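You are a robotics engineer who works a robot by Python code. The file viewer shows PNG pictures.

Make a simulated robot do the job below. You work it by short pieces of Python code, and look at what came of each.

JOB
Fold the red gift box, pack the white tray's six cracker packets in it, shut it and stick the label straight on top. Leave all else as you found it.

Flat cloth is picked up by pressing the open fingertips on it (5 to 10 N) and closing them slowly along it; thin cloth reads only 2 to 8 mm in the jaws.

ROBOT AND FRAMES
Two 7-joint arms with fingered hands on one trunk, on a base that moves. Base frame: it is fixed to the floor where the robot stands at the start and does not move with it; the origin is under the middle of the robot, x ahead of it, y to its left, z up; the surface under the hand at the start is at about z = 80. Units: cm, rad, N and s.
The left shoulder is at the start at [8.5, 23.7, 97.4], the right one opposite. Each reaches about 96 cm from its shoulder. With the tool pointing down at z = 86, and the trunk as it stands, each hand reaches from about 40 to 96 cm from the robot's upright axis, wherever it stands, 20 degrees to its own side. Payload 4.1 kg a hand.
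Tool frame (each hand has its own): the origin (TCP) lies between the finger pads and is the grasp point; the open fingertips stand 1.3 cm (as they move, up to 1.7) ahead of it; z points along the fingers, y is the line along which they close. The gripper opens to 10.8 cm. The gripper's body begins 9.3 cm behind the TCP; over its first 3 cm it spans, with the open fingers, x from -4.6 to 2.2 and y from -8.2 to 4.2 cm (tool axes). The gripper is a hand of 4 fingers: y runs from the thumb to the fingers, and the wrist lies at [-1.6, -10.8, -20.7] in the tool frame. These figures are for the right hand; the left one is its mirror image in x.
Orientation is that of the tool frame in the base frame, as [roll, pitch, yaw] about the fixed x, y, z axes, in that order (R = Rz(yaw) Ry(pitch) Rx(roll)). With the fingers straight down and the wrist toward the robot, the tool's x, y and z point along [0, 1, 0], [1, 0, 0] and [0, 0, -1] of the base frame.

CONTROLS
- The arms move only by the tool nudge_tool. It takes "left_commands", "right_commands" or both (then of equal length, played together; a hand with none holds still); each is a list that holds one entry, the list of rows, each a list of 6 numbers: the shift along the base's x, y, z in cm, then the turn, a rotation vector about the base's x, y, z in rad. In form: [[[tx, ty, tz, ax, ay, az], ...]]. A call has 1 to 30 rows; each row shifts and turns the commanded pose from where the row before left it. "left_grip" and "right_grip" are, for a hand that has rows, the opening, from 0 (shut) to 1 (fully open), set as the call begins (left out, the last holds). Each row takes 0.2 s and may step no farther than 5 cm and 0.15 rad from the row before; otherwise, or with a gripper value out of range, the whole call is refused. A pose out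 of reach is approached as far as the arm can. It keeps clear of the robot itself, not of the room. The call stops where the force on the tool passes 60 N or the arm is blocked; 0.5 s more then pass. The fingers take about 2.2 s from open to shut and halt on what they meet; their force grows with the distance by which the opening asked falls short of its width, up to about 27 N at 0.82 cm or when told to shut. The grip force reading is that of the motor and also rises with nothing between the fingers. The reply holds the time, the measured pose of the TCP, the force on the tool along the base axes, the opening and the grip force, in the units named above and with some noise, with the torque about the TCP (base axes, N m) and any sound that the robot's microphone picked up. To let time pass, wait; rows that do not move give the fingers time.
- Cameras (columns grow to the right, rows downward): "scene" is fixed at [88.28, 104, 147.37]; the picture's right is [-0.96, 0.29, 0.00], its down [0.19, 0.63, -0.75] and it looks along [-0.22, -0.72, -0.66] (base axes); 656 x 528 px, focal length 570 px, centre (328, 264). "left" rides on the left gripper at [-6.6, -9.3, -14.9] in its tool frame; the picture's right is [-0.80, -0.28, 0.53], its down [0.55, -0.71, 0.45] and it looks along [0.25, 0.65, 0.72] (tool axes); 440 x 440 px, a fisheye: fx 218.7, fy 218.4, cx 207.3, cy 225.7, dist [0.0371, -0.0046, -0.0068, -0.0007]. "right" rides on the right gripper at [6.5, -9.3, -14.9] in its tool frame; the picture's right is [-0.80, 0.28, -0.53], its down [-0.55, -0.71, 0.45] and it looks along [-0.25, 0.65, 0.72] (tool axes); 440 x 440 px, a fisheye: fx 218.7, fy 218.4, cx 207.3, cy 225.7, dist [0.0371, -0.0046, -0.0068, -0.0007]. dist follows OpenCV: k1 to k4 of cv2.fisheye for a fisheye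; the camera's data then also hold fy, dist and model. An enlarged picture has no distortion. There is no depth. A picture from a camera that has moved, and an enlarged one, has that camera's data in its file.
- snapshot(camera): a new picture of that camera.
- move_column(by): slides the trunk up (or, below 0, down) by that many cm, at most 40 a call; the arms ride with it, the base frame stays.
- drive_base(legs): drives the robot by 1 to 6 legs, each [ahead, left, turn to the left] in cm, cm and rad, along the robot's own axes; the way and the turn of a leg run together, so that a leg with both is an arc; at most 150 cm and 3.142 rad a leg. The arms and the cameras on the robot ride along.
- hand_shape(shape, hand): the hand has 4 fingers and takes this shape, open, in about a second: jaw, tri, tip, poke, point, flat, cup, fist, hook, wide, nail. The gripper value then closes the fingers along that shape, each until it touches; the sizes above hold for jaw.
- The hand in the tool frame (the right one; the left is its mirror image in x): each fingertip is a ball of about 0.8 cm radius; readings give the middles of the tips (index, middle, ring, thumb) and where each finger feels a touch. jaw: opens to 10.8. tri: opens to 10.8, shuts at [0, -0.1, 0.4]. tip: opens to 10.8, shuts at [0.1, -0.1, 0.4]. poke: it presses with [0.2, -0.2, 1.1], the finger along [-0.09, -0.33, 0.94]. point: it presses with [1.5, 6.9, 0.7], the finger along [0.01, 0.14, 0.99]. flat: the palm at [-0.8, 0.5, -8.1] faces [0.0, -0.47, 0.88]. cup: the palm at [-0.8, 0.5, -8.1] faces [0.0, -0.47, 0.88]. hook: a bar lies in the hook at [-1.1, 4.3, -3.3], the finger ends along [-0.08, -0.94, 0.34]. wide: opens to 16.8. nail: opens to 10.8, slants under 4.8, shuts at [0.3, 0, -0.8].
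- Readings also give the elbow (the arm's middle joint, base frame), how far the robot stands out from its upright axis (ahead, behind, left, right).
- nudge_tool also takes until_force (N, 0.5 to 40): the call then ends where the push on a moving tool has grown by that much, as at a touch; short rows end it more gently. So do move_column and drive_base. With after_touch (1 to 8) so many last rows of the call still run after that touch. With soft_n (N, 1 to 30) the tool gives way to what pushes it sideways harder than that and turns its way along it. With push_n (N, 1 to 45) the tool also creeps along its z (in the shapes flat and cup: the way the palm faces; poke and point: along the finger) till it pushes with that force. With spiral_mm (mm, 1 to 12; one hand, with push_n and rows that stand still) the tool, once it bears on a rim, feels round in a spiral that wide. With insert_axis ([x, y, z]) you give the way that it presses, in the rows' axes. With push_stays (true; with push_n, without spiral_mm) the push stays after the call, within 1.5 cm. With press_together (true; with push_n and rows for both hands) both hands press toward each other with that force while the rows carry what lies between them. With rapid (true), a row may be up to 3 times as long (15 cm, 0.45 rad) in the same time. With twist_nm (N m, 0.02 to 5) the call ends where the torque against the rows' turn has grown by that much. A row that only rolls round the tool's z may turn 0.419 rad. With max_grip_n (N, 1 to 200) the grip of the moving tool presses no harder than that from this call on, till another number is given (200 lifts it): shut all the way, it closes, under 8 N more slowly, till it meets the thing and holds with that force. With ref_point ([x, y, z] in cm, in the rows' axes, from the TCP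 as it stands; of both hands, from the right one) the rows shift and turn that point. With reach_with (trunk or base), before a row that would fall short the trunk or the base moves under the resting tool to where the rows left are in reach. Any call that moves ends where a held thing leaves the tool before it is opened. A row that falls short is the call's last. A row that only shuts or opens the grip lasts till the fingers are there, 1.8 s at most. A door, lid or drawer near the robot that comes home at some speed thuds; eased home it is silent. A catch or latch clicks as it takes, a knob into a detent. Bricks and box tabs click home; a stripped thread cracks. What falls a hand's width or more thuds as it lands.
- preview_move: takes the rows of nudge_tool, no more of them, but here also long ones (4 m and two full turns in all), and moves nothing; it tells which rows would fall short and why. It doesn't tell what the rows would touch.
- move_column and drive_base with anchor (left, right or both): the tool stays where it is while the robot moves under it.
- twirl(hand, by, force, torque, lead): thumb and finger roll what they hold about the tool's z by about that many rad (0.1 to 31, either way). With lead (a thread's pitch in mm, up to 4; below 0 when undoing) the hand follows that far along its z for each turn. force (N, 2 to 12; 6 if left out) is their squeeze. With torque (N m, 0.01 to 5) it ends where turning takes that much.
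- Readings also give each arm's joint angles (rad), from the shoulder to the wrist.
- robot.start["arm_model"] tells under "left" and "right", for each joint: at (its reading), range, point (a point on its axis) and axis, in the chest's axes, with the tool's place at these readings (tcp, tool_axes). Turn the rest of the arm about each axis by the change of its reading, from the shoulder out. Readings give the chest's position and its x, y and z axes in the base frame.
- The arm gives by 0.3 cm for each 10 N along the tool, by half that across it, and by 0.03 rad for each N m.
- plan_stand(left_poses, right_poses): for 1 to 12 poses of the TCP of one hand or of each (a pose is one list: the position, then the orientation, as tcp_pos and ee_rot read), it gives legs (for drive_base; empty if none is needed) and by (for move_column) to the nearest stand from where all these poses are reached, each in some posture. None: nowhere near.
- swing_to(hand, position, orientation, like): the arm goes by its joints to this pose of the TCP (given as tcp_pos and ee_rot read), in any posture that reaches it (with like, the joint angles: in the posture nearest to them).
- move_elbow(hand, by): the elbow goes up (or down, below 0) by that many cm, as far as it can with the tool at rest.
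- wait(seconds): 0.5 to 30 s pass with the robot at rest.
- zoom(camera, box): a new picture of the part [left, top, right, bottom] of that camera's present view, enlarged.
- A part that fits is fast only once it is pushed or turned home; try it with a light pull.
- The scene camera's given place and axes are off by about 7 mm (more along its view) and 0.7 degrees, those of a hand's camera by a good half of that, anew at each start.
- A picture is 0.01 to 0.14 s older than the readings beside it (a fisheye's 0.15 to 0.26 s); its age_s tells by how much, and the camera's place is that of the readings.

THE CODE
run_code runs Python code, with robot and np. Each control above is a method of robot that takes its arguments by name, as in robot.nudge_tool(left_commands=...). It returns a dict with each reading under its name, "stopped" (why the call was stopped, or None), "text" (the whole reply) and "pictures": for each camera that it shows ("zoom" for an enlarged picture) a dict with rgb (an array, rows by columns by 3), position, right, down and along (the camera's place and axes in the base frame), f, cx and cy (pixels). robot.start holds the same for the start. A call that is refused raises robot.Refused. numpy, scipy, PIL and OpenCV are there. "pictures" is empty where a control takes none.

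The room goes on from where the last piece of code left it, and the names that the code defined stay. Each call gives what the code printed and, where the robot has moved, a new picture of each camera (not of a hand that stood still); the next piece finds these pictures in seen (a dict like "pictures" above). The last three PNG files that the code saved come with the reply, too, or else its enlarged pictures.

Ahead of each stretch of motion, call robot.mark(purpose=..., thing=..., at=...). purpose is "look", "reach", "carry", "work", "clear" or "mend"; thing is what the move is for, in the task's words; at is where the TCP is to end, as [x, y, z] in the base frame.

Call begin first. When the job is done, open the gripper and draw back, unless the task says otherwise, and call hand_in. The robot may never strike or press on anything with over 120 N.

Request:
begin()

```text
The code runs in /workdir/runs/start0.
time: 0.0
left_tcp_pos: [52.36, 33.43, 92.62]
left_ee_rot: [-3.14, 0.001, 1.572]
left_ft_force: [-0.1, 0.3, 0.3]
left_wrist_torque: [0.0, 0.01, -0.02]
left_opening: 10.74
left_finger_force: 0.0
left_shape: jaw
left_fingertips: [[-0.87, 6.08, 0.39], [0.97, 6.22, 0.38], [2.82, 6.24, -0.01], [0.72, -6.07, 0.18]]
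left_joint angles: [0.761, 1.388, -0.208, 2.405, 1.321, -1.672, 1.063]
left_elbow: [23.34, 58.99, 96.8]
right_tcp_pos: [57.84, -21.63, 96.41]
right_ee_rot: [-3.141, 0.0, 1.572]
right_ft_force: [-0.3, 0.2, 0.3]
right_wrist_torque: [0.01, -0.01, 0.01]
right_opening: 10.78
right_finger_force: 0.1
right_shape: jaw
right_fingertips: [[0.91, 6.11, 0.46], [-0.97, 6.2, 0.39], [-2.81, 6.15, 0.0], [-0.7, -6.04, 0.19]]
right_joint angles: [1.34, 1.168, -0.625, 1.885, -1.857, 1.724, -2.238]
right_elbow: [35.09, -51.26, 103.19]
trunk travel left (down, up): [-47.5, 46.5]
robot x, y, heading: [0.19, 0.01, 0.001]
stands out: [66.0, 28.9, 66.8, 59.3]
chest position: [0.44, 0.02, 96.85]
chest axes: [[1.0, 0.0, -0.0036], [0.0, 1.0, -0.0004], [0.0036, 0.0004, 1.0]]
at 0 s; pictures: scene, right, left
```

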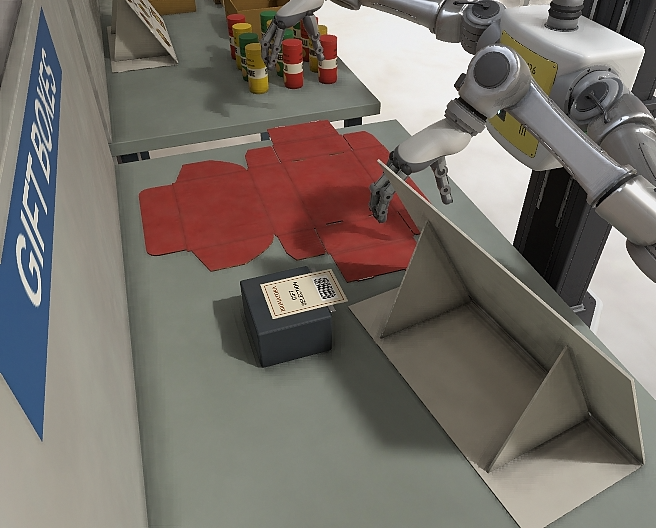

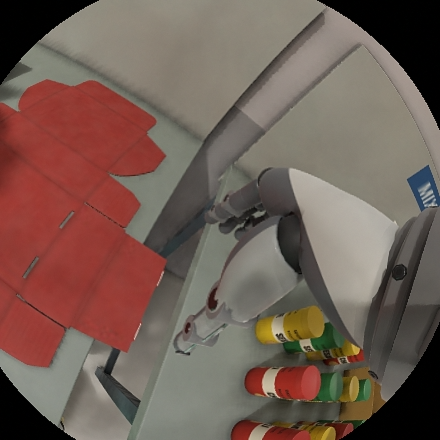

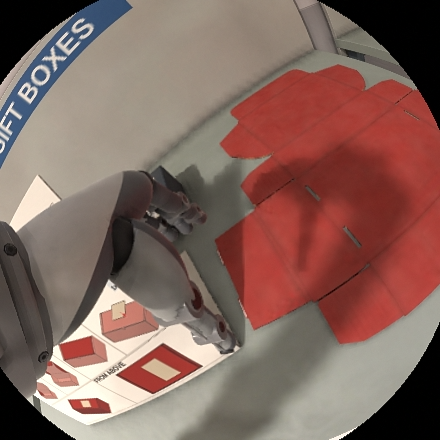

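```python
import numpy as np, cv2
from PIL import Image
print(robot.start.keys())
for k,v in robot.start['pictures'].items():
    print(k,{a:(b if a!='rgb' else b.shape) for a,b in v.items()})
print(robot.start['arm_model'])
z=robot.zoom(camera='scene',box=[120,100,440,300]); Image.fromarray(z['pictures']['zoom']['rgb']).save('a.png')
print({a:(b if a!='rgb' else b.shape) for a,b in z['pictures']['zoom'].items()})
z=robot.zoom(camera='left',box=[20,260,240,440]); Image.fromarray(z['pictures']['zoom']['rgb']).save('b.png')
z=robot.zoom(camera='scene',box=[100,0,400,160]); Image.fromarray(z['pictures']['zoom']['rgb']).save('c.png')
```

```text
dict_keys(['stopped', 'text', 'time', 'left_tcp_pos', 'left_ee_rot', 'left_ft_force', 'left_wrist_torque', 'left_opening', 'left_finger_force', 'left_shape', 'left_fingertips', 'left_joint angles', 'left_elbow', 'right_tcp_pos', 'right_ee_rot', 'right_ft_force', 'right_wrist_torque', 'right_opening', 'right_finger_force', 'right_shape', 'right_fingertips', 'right_joint angles', 'right_elbow', 'trunk travel left (down, up)', 'robot x, y, heading', 'stands out', 'chest position', 'chest axes', 'pictures', 'arm_model'])
scene {'position': array([ 88.28, 104.  , 147.37]), 'right': array([-0.9557,  0.2943,  0.    ]), 'down': array([ 0.1938,  0.6294, -0.7525]), 'along': array([-0.2215, -0.7192, -0.6585]), 'f': 570.4, 'cx': 328.0, 'cy': 264.0, 'age_s': 0.107, 'rgb': (528, 656, 3)}
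right {'position': array([ 48.76, -15.29, 111.39]), 'right': array([ 0.285 , -0.7973,  0.532 ]), 'down': array([-0.7052, -0.5504, -0.4469]), 'along': array([ 0.6492, -0.2478, -0.7192]), 'f': 218.7, 'cx': 207.3, 'cy': 225.7, 'fy': 218.4, 'dist': array([ 0.0371, -0.0046, -0.0068, -0.0007]), 'model': 'fisheye', 'age_s': 0.216, 'rgb': (440, 440, 3)}
left {'position': array([ 43.2 ,  26.97, 107.41]), 'right': array([-0.2846, -0.7976, -0.5318]), 'down': array([-0.7061,  0.5495, -0.4464]), 'along': array([ 0.6483,  0.2485, -0.7196]), 'f': 218.7, 'cx': 207.3, 'cy': 225.7, 'fy': 218.4, 'dist': array([ 0.0371, -0.0046, -0.0068, -0.0007]), 'model': 'fisheye', 'age_s': 0.176, 'rgb': (440, 440, 3)}
{'left': {'at': [0.76027, 1.38841, -0.20787, 2.40471, 1.32087, -1.67272, 1.06273], 'range': [[-1.15192, 2.96706], [-0.40143, 2.56563], [-2.56563, 2.56563], [0.03491, 2.51327], [-2.86234, 2.86234], [-2.00713, 2.00713], [-3.00197, 3.00197]], 'point': [[6.65, 16.53, 0.06], [8.15, 23.71, 0.64], [11.82, 34.57, -0.02], [23.03, 59.12, -0.02], [29.06, 51.35, 4.95], [40.84, 35.0, 16.8], [44.18, 35.01, 12.42]], 'axis': [[0.0011, -0.9552, -0.2959], [0.7223, -0.2039, 0.6609], [-0.3199, -0.9457, 0.0578], [0.451, -0.2057, -0.8685], [-0.323, 0.8695, -0.3736], [-0.6947, -0.486, -0.5304], [-0.6065, -0.0007, 0.7951]], 'slides': [False, False, False, False, False, False, False], 'tcp': [51.79, 33.4, -3.84], 'tool_axes': [[0.0001, 1.0, 0.001], [1.0, -0.0001, 0.0059], [0.0059, 0.001, -1.0]]}, 'right': {'at': [1.34024, 1.16745, -0.62553, 1.88583, -1.85686, 1.72508, -2.23804], 'range': [[-1.15192, 2.96706], [-0.40143, 2.56563], [-2.56563, 2.56563], [0.03491, 2.51327], [-2.86234, 2.86234], [-2.00713, 2.00713], [-3.00197, 3.00197]], 'point': [[6.65, -16.61, 0.05], [8.76, -23.47, 1.65], [15.99, -32.34, 2.64], [34.81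, -51.26, 6.68], [41.45, -44.82, 12.68], [46.19, -23.37, 20.66], [49.53, -23.36, 16.28]], 'axis': [[-0.0011, -0.9555, 0.2951], [-0.2252, -0.2873, -0.931], [0.6294, -0.7723, 0.0861], [-0.4711, -0.2911, 0.8327], [0.3926, 0.7761, 0.4935], [-0.6249, 0.6188, -0.476], [0.6065, 0.0008, -0.7951]], 'slides': [False, False, False, False, False, False, False], 'tcp': [57.13, -21.73, 0.02], 'tool_axes': [[-0.0005, 1.0, 0.0006], [1.0, 0.0005, 0.0058], [0.0058, 0.0006, -1.0]]}}
{'position': array([ 88.28, 104.  , 147.37]), 'right': array([-0.9557,  0.2943,  0.    ]), 'down': array([ 0.1938,  0.6294, -0.7525]), 'along': array([-0.2215, -0.7192, -0.6585]), 'f': 1169.3, 'cx': 426.4, 'cy': 395.2, 'age_s': 0.107, 'rgb': (528, 656, 3)}
at 0 s; pictures: a.png, b.png, c.png
```

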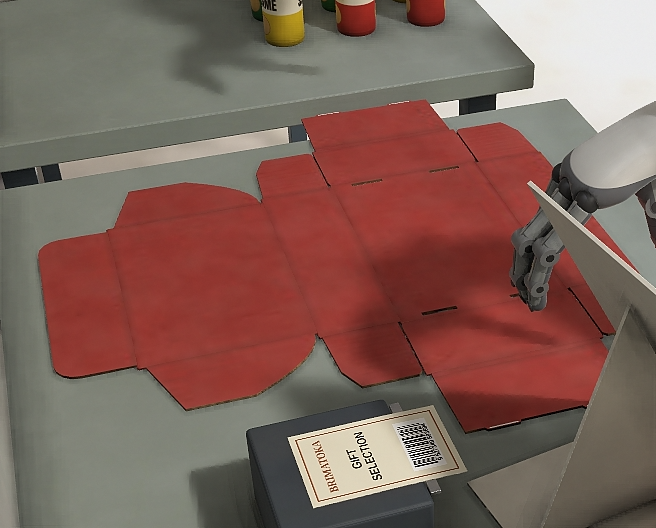

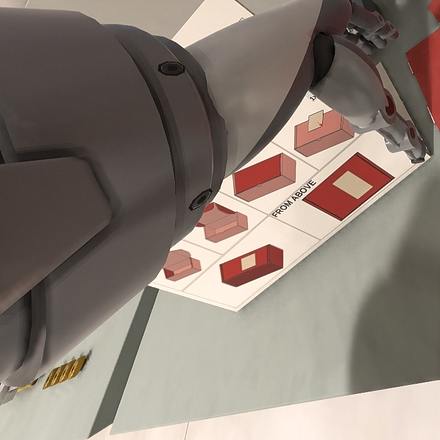

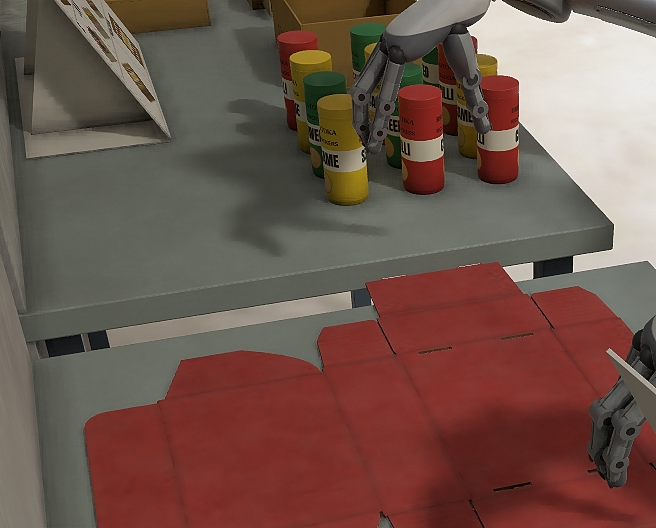

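```python
def save(z,name,scale=1.5):
    im=z['pictures']['zoom']['rgb'] if 'pictures' in z else z['rgb']
    im=cv2.resize(im,None,fx=scale,fy=scale,interpolation=cv2.INTER_CUBIC)
    Image.fromarray(im).save(name)
z=robot.zoom(camera='left',box=[0,300,140,440]); save(z,'a.png',2)
z=robot.zoom(camera='left',box=[30,280,220,430]); save(z,'b.png',2)
z=robot.zoom(camera='right',box=[220,260,440,440]); save(z,'c.png',2)
```

```text
at 0 s; pictures: a.png, b.png, c.png
```

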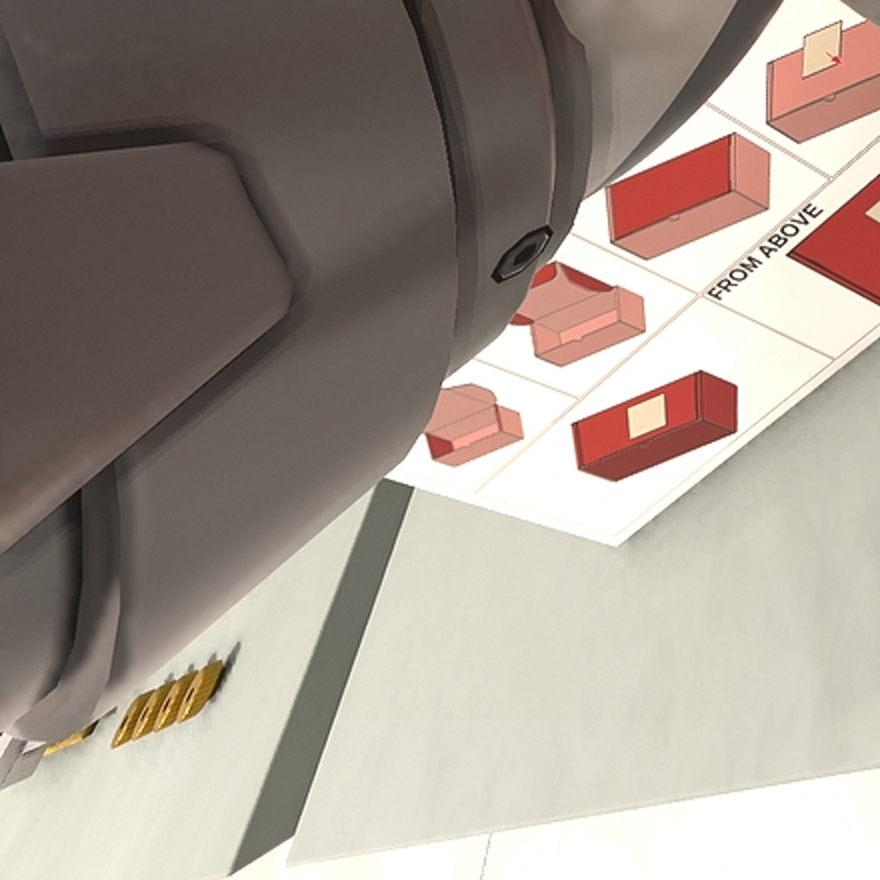

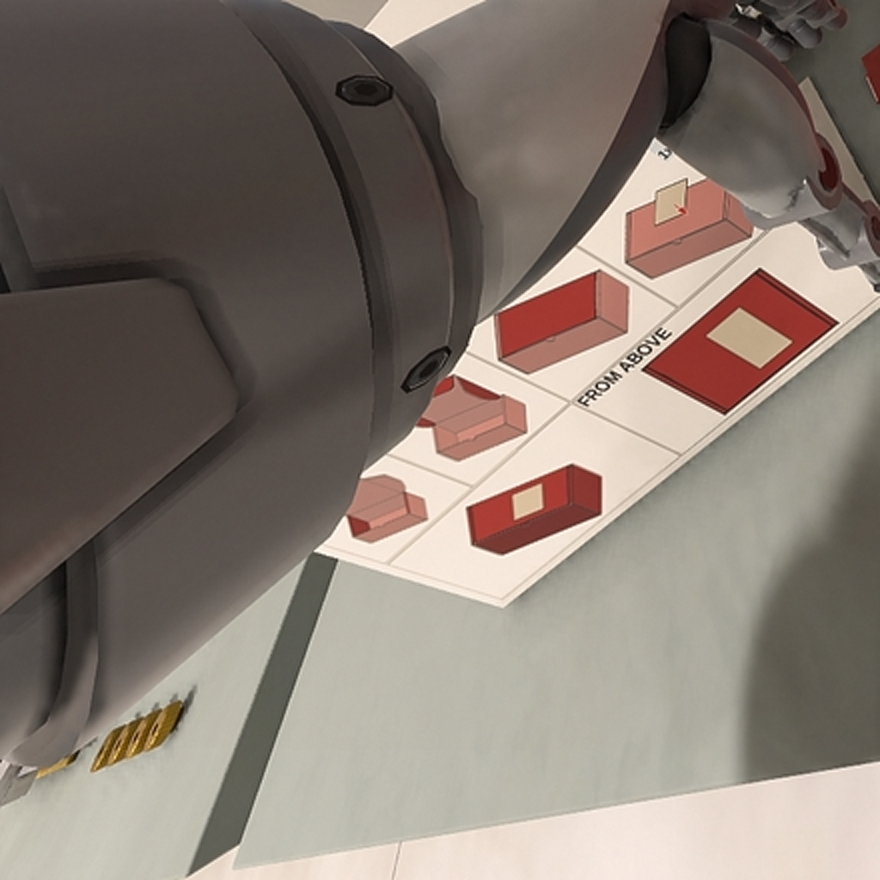

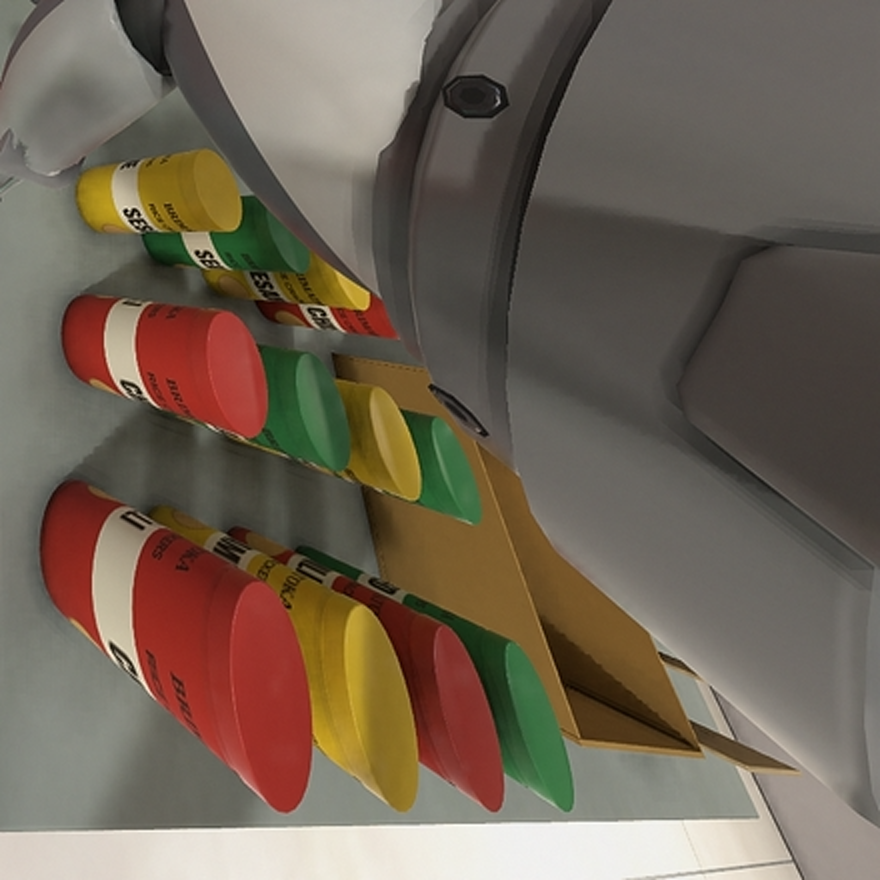

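```python
def ray(p,u,v):
    if p.get('model')=='fisheye':
        K=np.array([[p['f'],0,p['cx']],[0,p['fy'],p['cy']],[0,0,1]])
        x=(u-p['cx'])/p['f']; y=(v-p['cy'])/p['fy']; td=np.hypot(x,y); th=td
        k=p['dist']
        for _ in range(20):
            f=th*(1+k[0]*th**2+k[1]*th**4+k[2]*th**6+k[3]*th**8)-td
            df=1+3*k[0]*th**2+5*k[1]*th**4+7*k[2]*th**6+9*k[3]*th**8
            th-=f/df
        s=np.sin(th)/max(td,1e-9)
        d=x*s*p['right']+y*s*p['down']+np.cos(th)*p['along']
    else:
        d=(u-p['cx'])/p['f']*p['right']+(v-p['cy'])/p.get('fy',p['f'])*p['down']+p['along']
    return np.array(p['position'],float),d/np.linalg.norm(d)
def hit(p,u,v,z=80):
    o,d=ray(p,u,v); return o+d*(z-o[2])/d[2]
def proj(p,P):
    P=np.atleast_2d(np.array(P,float))-p['position']
    x=P@p['right'];y=P@p['down'];z=P@p['along']
    if p.get('model')=='fisheye':
        r=np.hypot(x,y); th=np.arctan2(r,z);k=p['dist']
        td=th*(1+k[0]*th**2+k[1]*th**4+k[2]*th**6+k[3]*th**8)
        return np.stack([p['cx']+p['f']*td*x/np.maximum(r,1e-9),p['cy']+p['fy']*td*y/np.maximum(r,1e-9)],-1)
    return np.stack([p['cx']+p['f']*x/z,p['cy']+p.get('fy',p['f'])*y/z],-1)
def tri(*obs):
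    A=np.zeros((3,3));b=np.zeros(3);R=[]
    for p,u,v in obs:
        o,d=ray(p,u,v);M=np.eye(3)-np.outer(d,d);A+=M;b+=M@o;R.append((o,M))
    X=np.linalg.solve(A,b);return X,[round(float(np.linalg.norm(M@(X-o))),2) for o,M in R]
def ortho(p,x0,x1,y0,y1,z=80,s=12,grid=5):
    # picture: up = +x, left = +y
    xs=x1-np.arange(int((x1-x0)*s))/s; ys=y1-np.arange(int((y1-y0)*s))/s
    Y,X=np.meshgrid(ys,xs); P=np.stack([X,Y,np.full_like(X,z)],-1).reshape(-1,3)
    uv=proj(p,P).astype(np.float32).reshape(X.shape+(2,))
    im=cv2.remap(p['rgb'],uv[...,0],uv[...,1],cv2.INTER_CUBIC)
    im=np.ascontiguousarray(im)
    if grid:
        for x in np.arange(np.ceil(x0/grid)*grid,x1,grid):
            r=int(round((x1-x)*s)); cv2.putText(im,'%g'%x,(0,r),0,0.4,(255,255,0),1)
            for y in np.arange(np.ceil(y0/grid)*grid,y1,grid):
                c=int(round((y1-y)*s)); cv2.drawMarker(im,(c,r),(0,255,255),cv2.MARKER_CROSS,5,1)
        for y in np.arange(np.ceil(y0/grid)*grid,y1,grid):
            c=int(round((y1-y)*s)); cv2.putText(im,'%g'%y,(c-8,10),0,0.4,(255,255,0),1)
    return im
def sv(im,n): Image.fromarray(im).save(n)
np.set_printoptions(precision=2,suppress=True)
S0=robot.start['pictures']
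zs=robot.zoom(camera='scene',box=[125,105,445,305])['pictures']['zoom']
sv(ortho(zs,25,105,-15,60),'a.png')
sv(ortho(S0['left'],25,105,-15,60),'b.png')
sv(ortho(S0['right'],25,105,-15,60),'c.png')
```

```text
at 0 s; pictures: a.png, b.png, c.png
```

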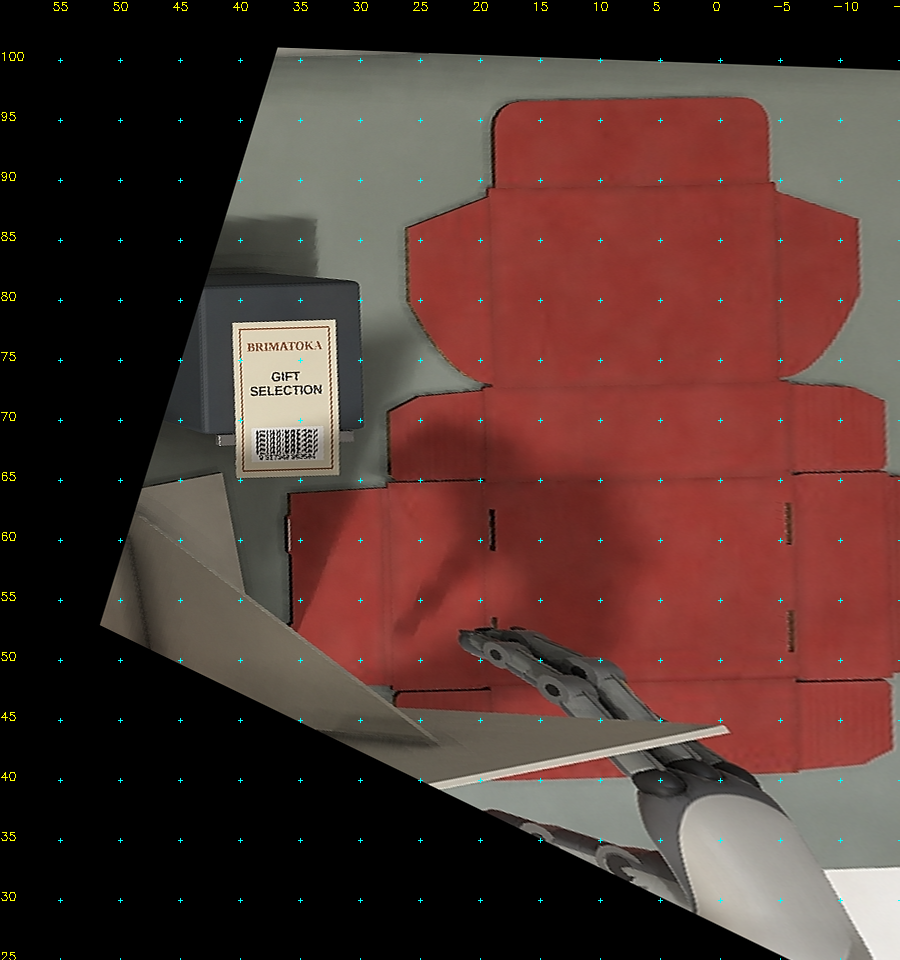

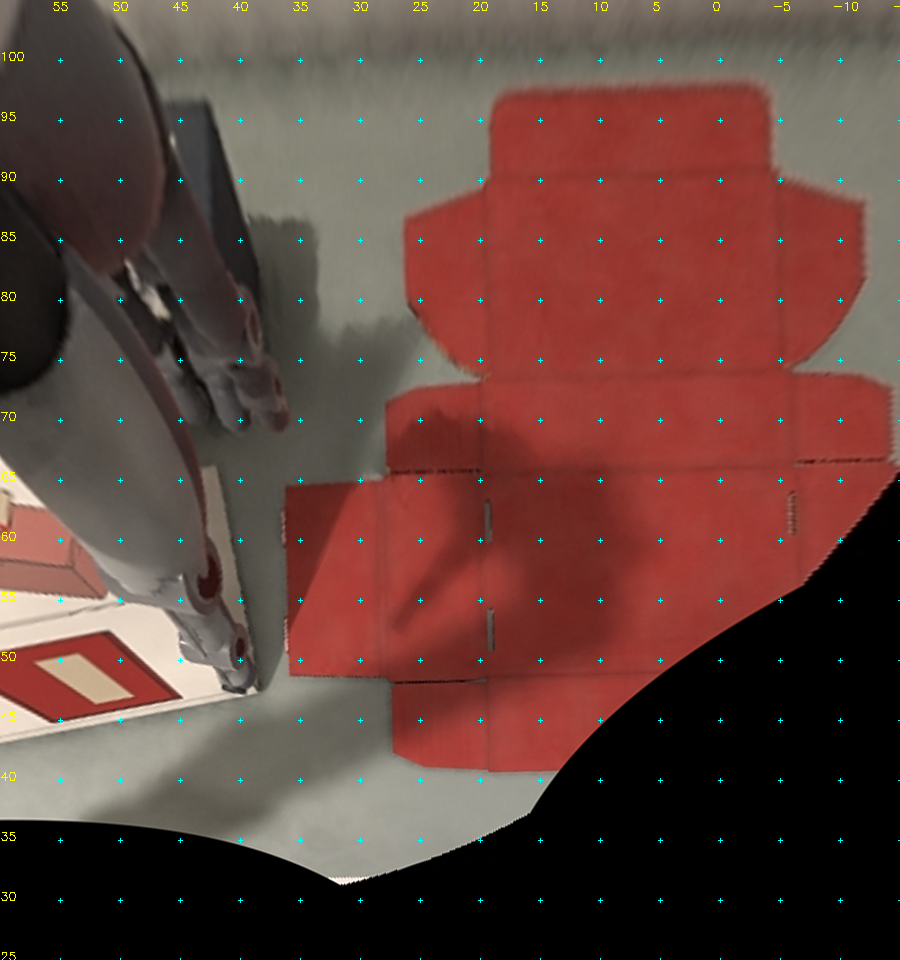

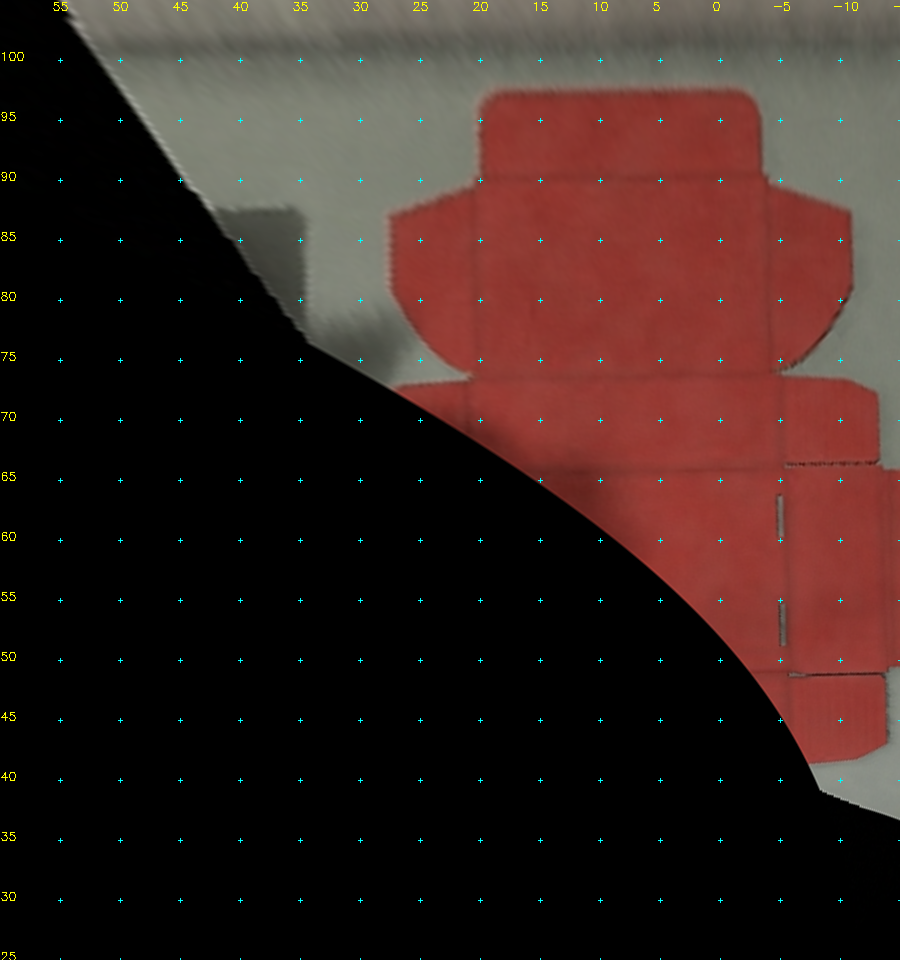

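```python
z=robot.zoom(camera='left',box=[20,360,80,420]); save(z,'a.png',2); p=z['pictures']['zoom']
print(hit(S0['left'],57,397))
z=robot.zoom(camera='scene',box=[250,110,380,215]); save(z,'b.png',1.6)
z=robot.zoom(camera='scene',box=[260,200,420,330]); save(z,'c.png',1.6)
```

```text
[46.84 96.61 80.  ]
at 0 s; pictures: a.png, b.png, c.png
```

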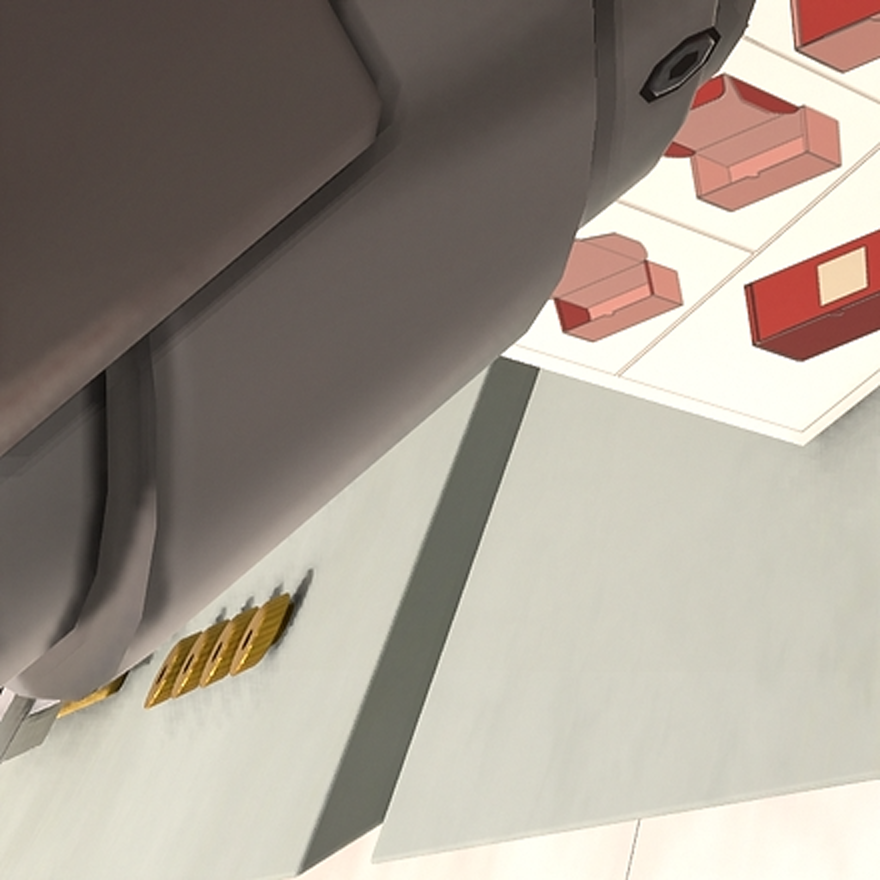

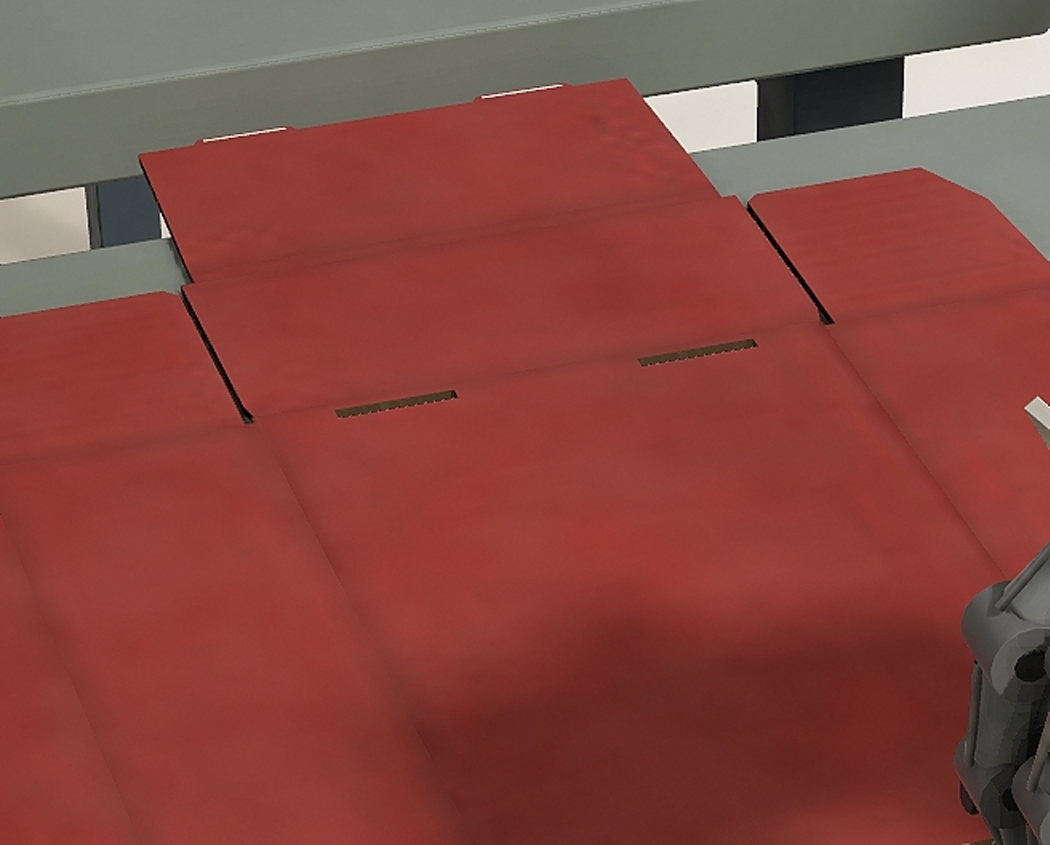

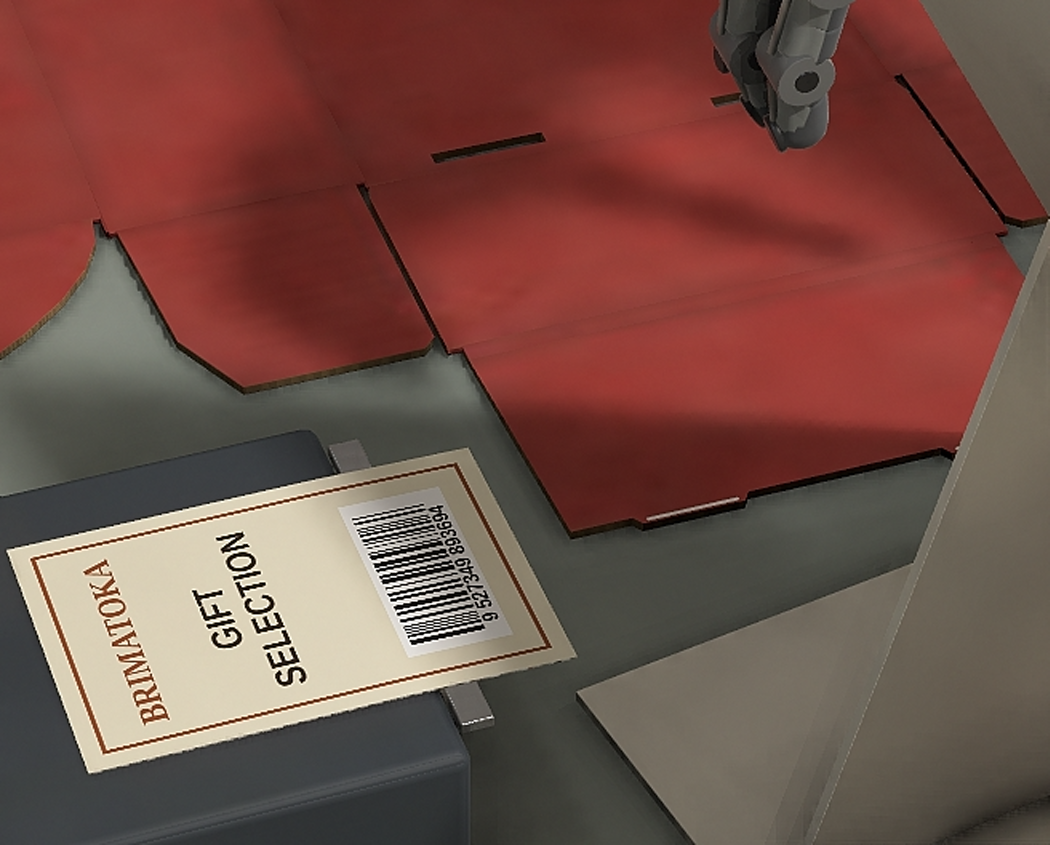

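```python
z=robot.zoom(camera='scene',box=[355,140,465,230]); save(z,'a.png',1.6)
z=robot.zoom(camera='right',box=[150,170,290,370]); save(z,'b.png',2.2)
z=robot.zoom(camera='left',box=[140,170,280,370]); save(z,'c.png',2.2)
```

```text
at 0 s; pictures: a.png, b.png, c.png
```

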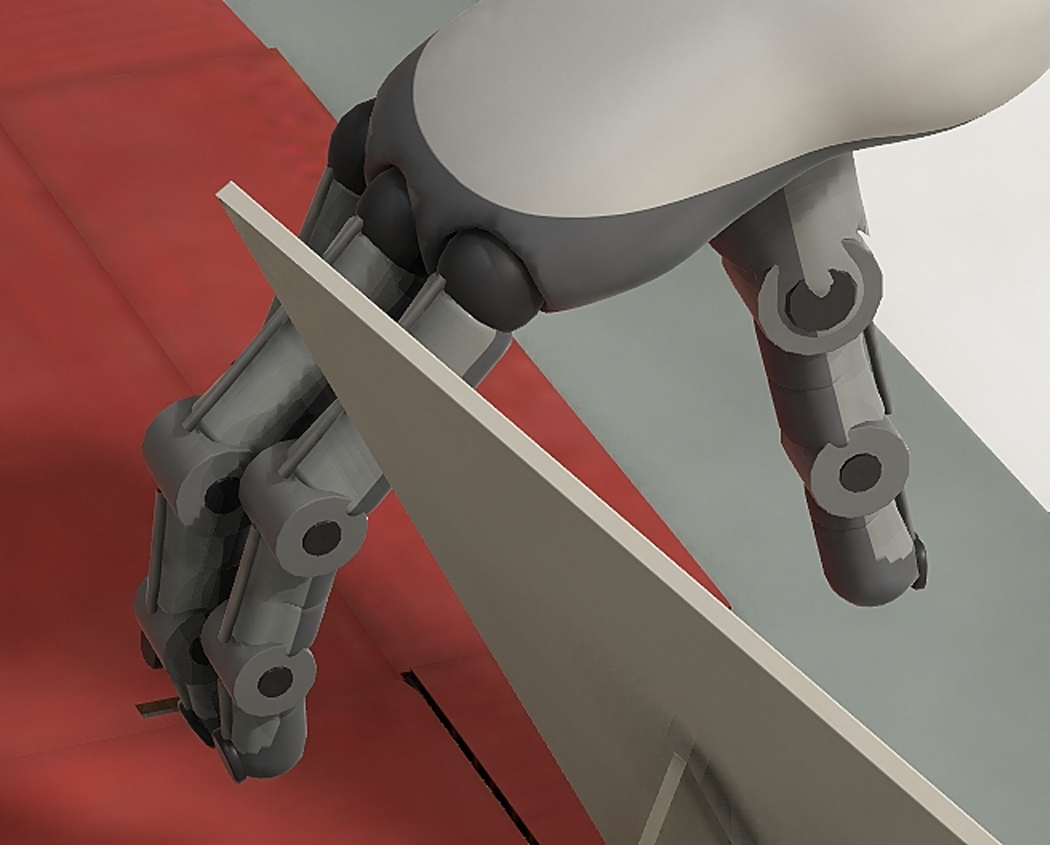

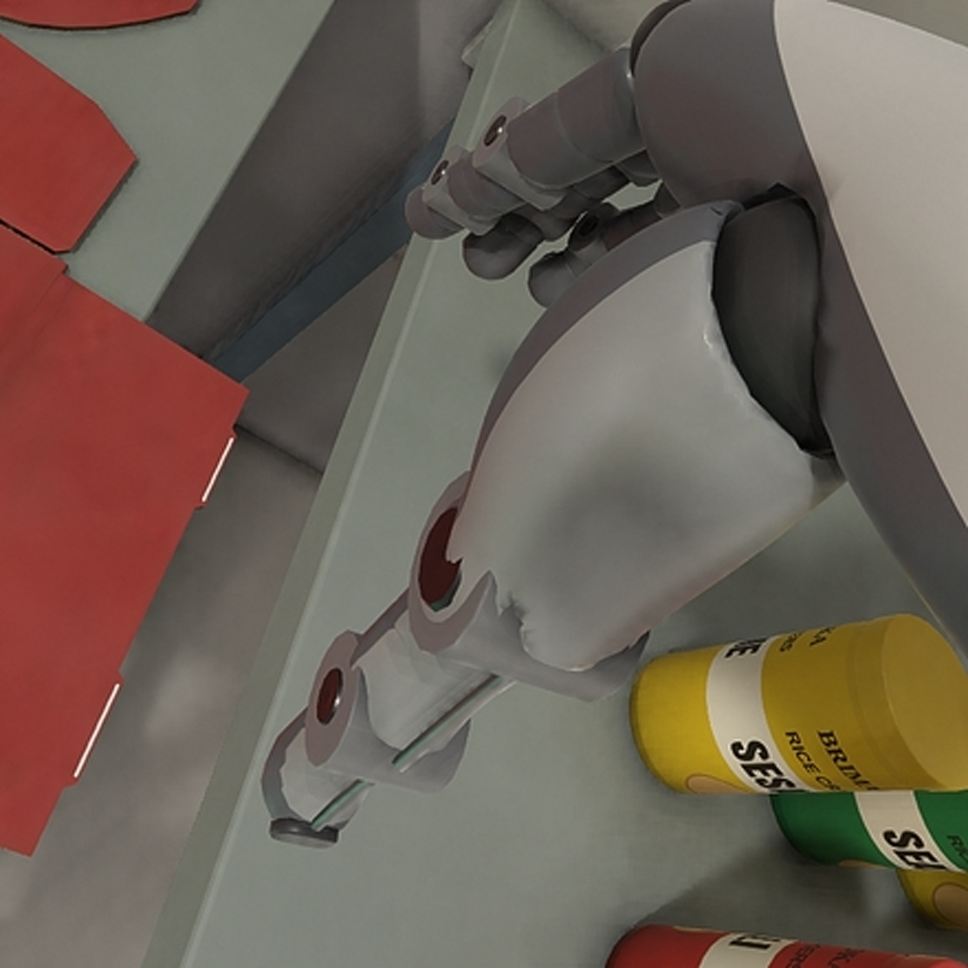

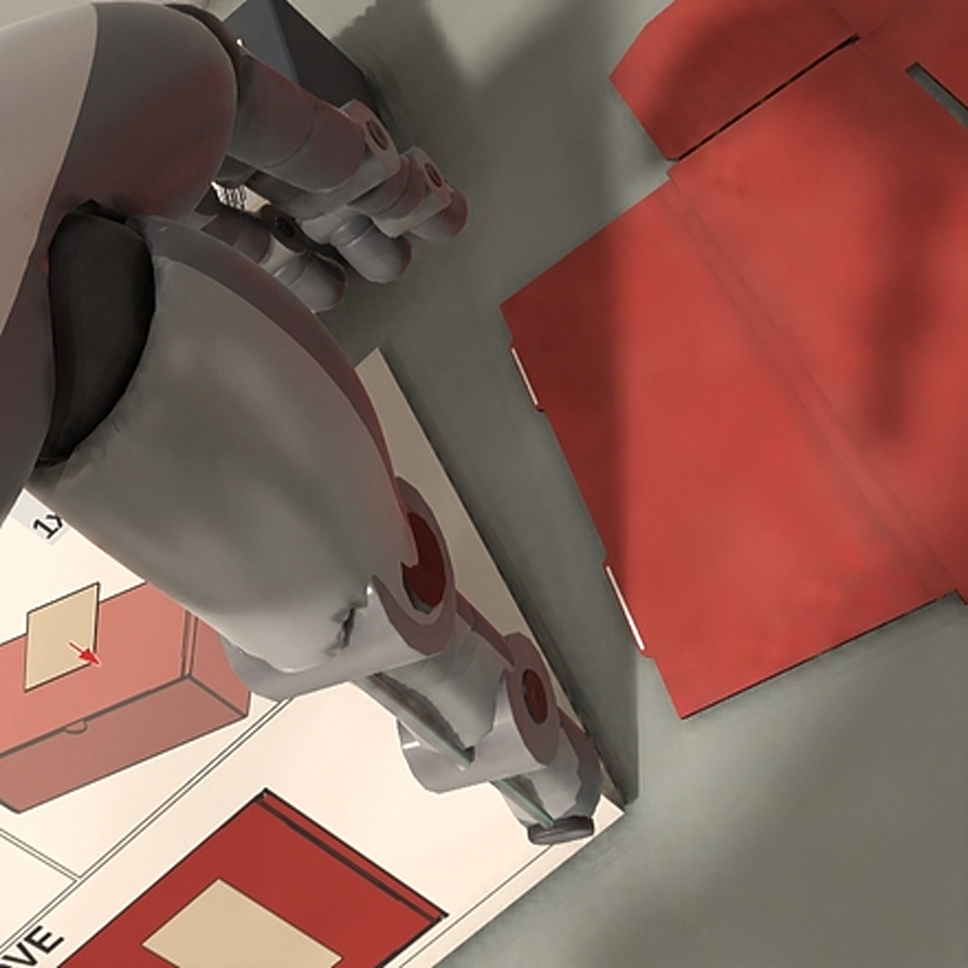

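```python
sv(ortho(S0['scene'],20,110,-50,110,s=7,grid=10),'a.png')
zr=robot.zoom(camera='right',box=[0,180,190,380])['pictures']['zoom']
sv(ortho(zr,30,80,-35,15,s=18),'b.png')
zl=robot.zoom(camera='left',box=[210,150,400,350])['pictures']['zoom']
sv(ortho(zl,30,80,-5,45,s=18),'c.png')
```

```text
at 0 s; pictures: a.png, b.png, c.png
```

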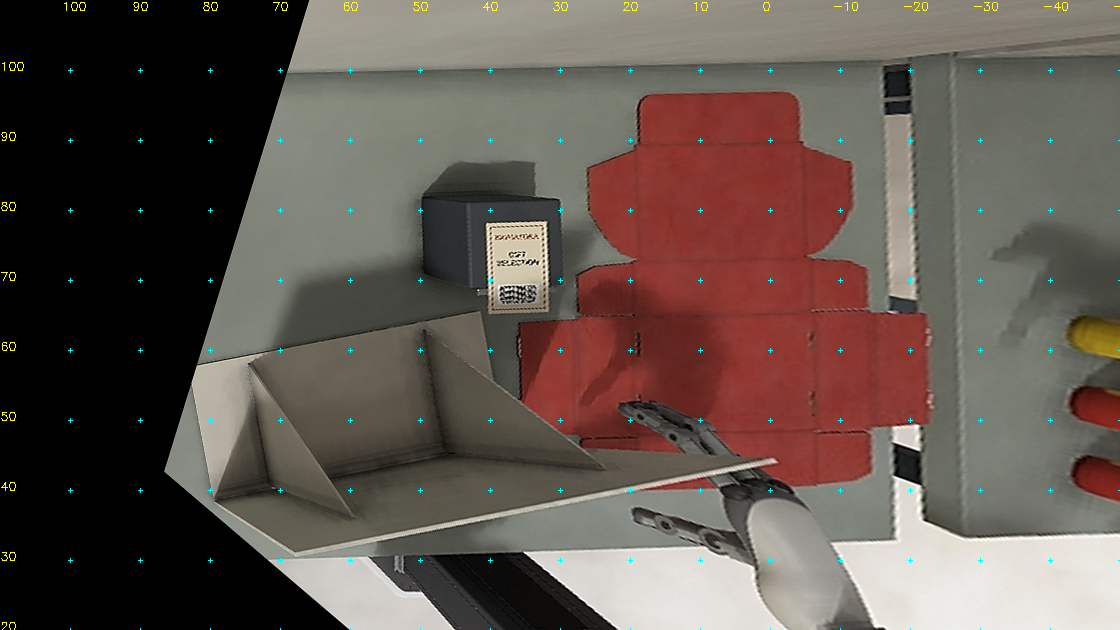

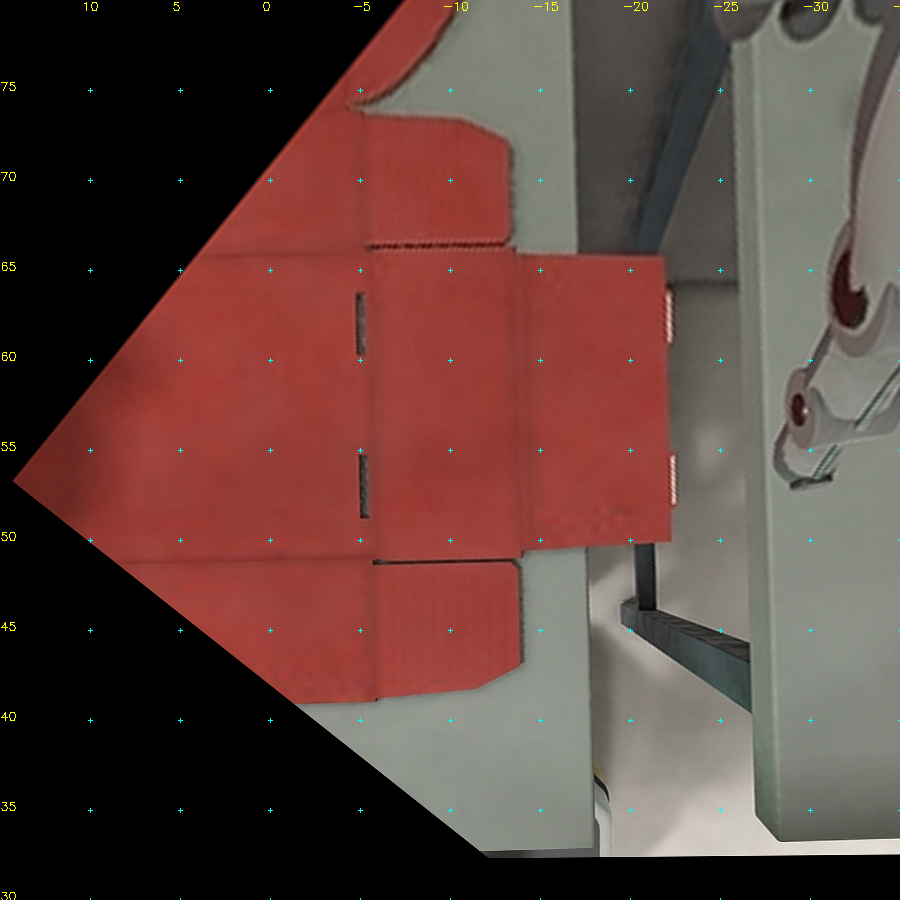

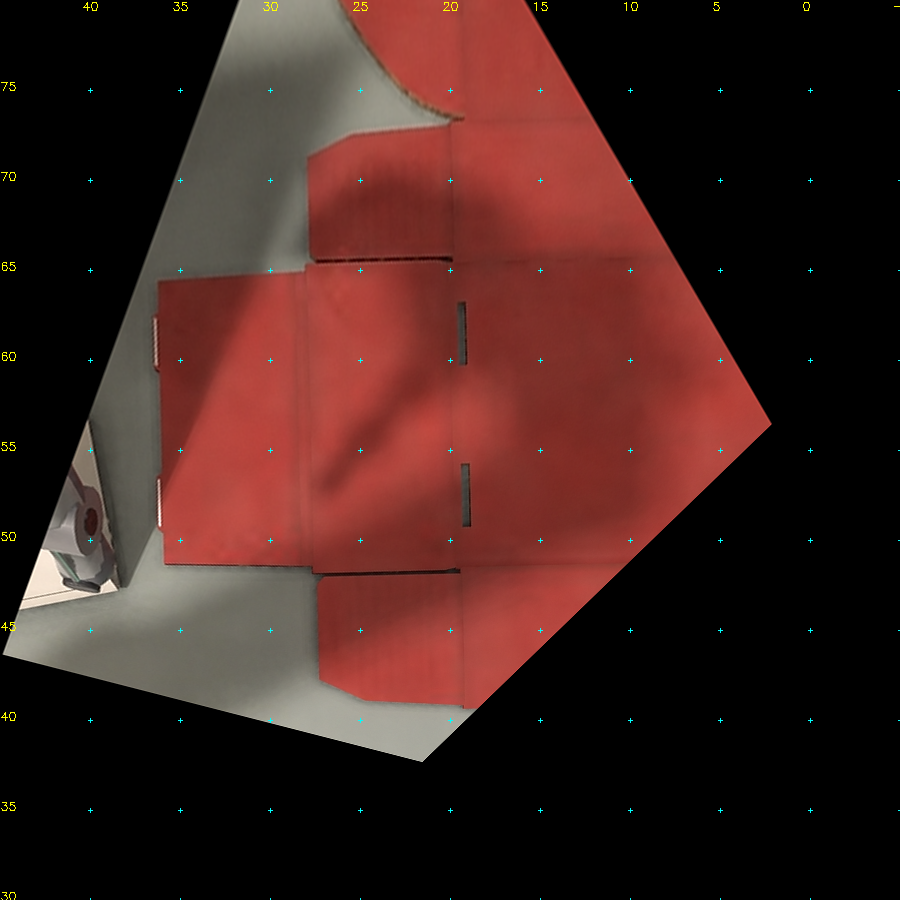

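```python
ims=[]
for cam in ['left','right']:
    row=[]
    for b in [[0,0,100,100],[340,0,440,100],[0,340,100,440],[340,340,440,440]]:
        try:
            p=robot.zoom(camera=cam,box=b)['pictures']['zoom']; row.append(p['rgb']); print(cam,b,p['f'],p['cx'],p['cy'],p['along'])
        except Exception as e: print(e); row.append(np.zeros((440,440,3),np.uint8))
    ims.append(np.vstack([np.hstack(row[:2]),np.hstack(row[2:])]))
sv(ims[0],'a.png'); sv(ims[1],'b.png')
```

```text
left [0, 0, 100, 100] 284.1 609.2 609.2 [ 0.65  0.25 -0.72]
left [340, 0, 440, 100] 312.5 -230.4 670.0 [ 0.65  0.25 -0.72]
left [0, 340, 100, 440] 281.8 604.0 -164.4 [ 0.65  0.25 -0.72]
left [340, 340, 440, 440] 295.1 -193.2 -193.2 [ 0.65  0.25 -0.72]
right [0, 0, 100, 100] 284.1 609.2 609.2 [ 0.65 -0.25 -0.72]
right [340, 0, 440, 100] 312.5 -230.4 670.0 [ 0.65 -0.25 -0.72]
right [0, 340, 100, 440] 281.8 604.0 -164.4 [ 0.65 -0.25 -0.72]
right [340, 340, 440, 440] 295.1 -193.2 -193.2 [ 0.65 -0.25 -0.72]
at 0 s; pictures: a.png, b.png
```

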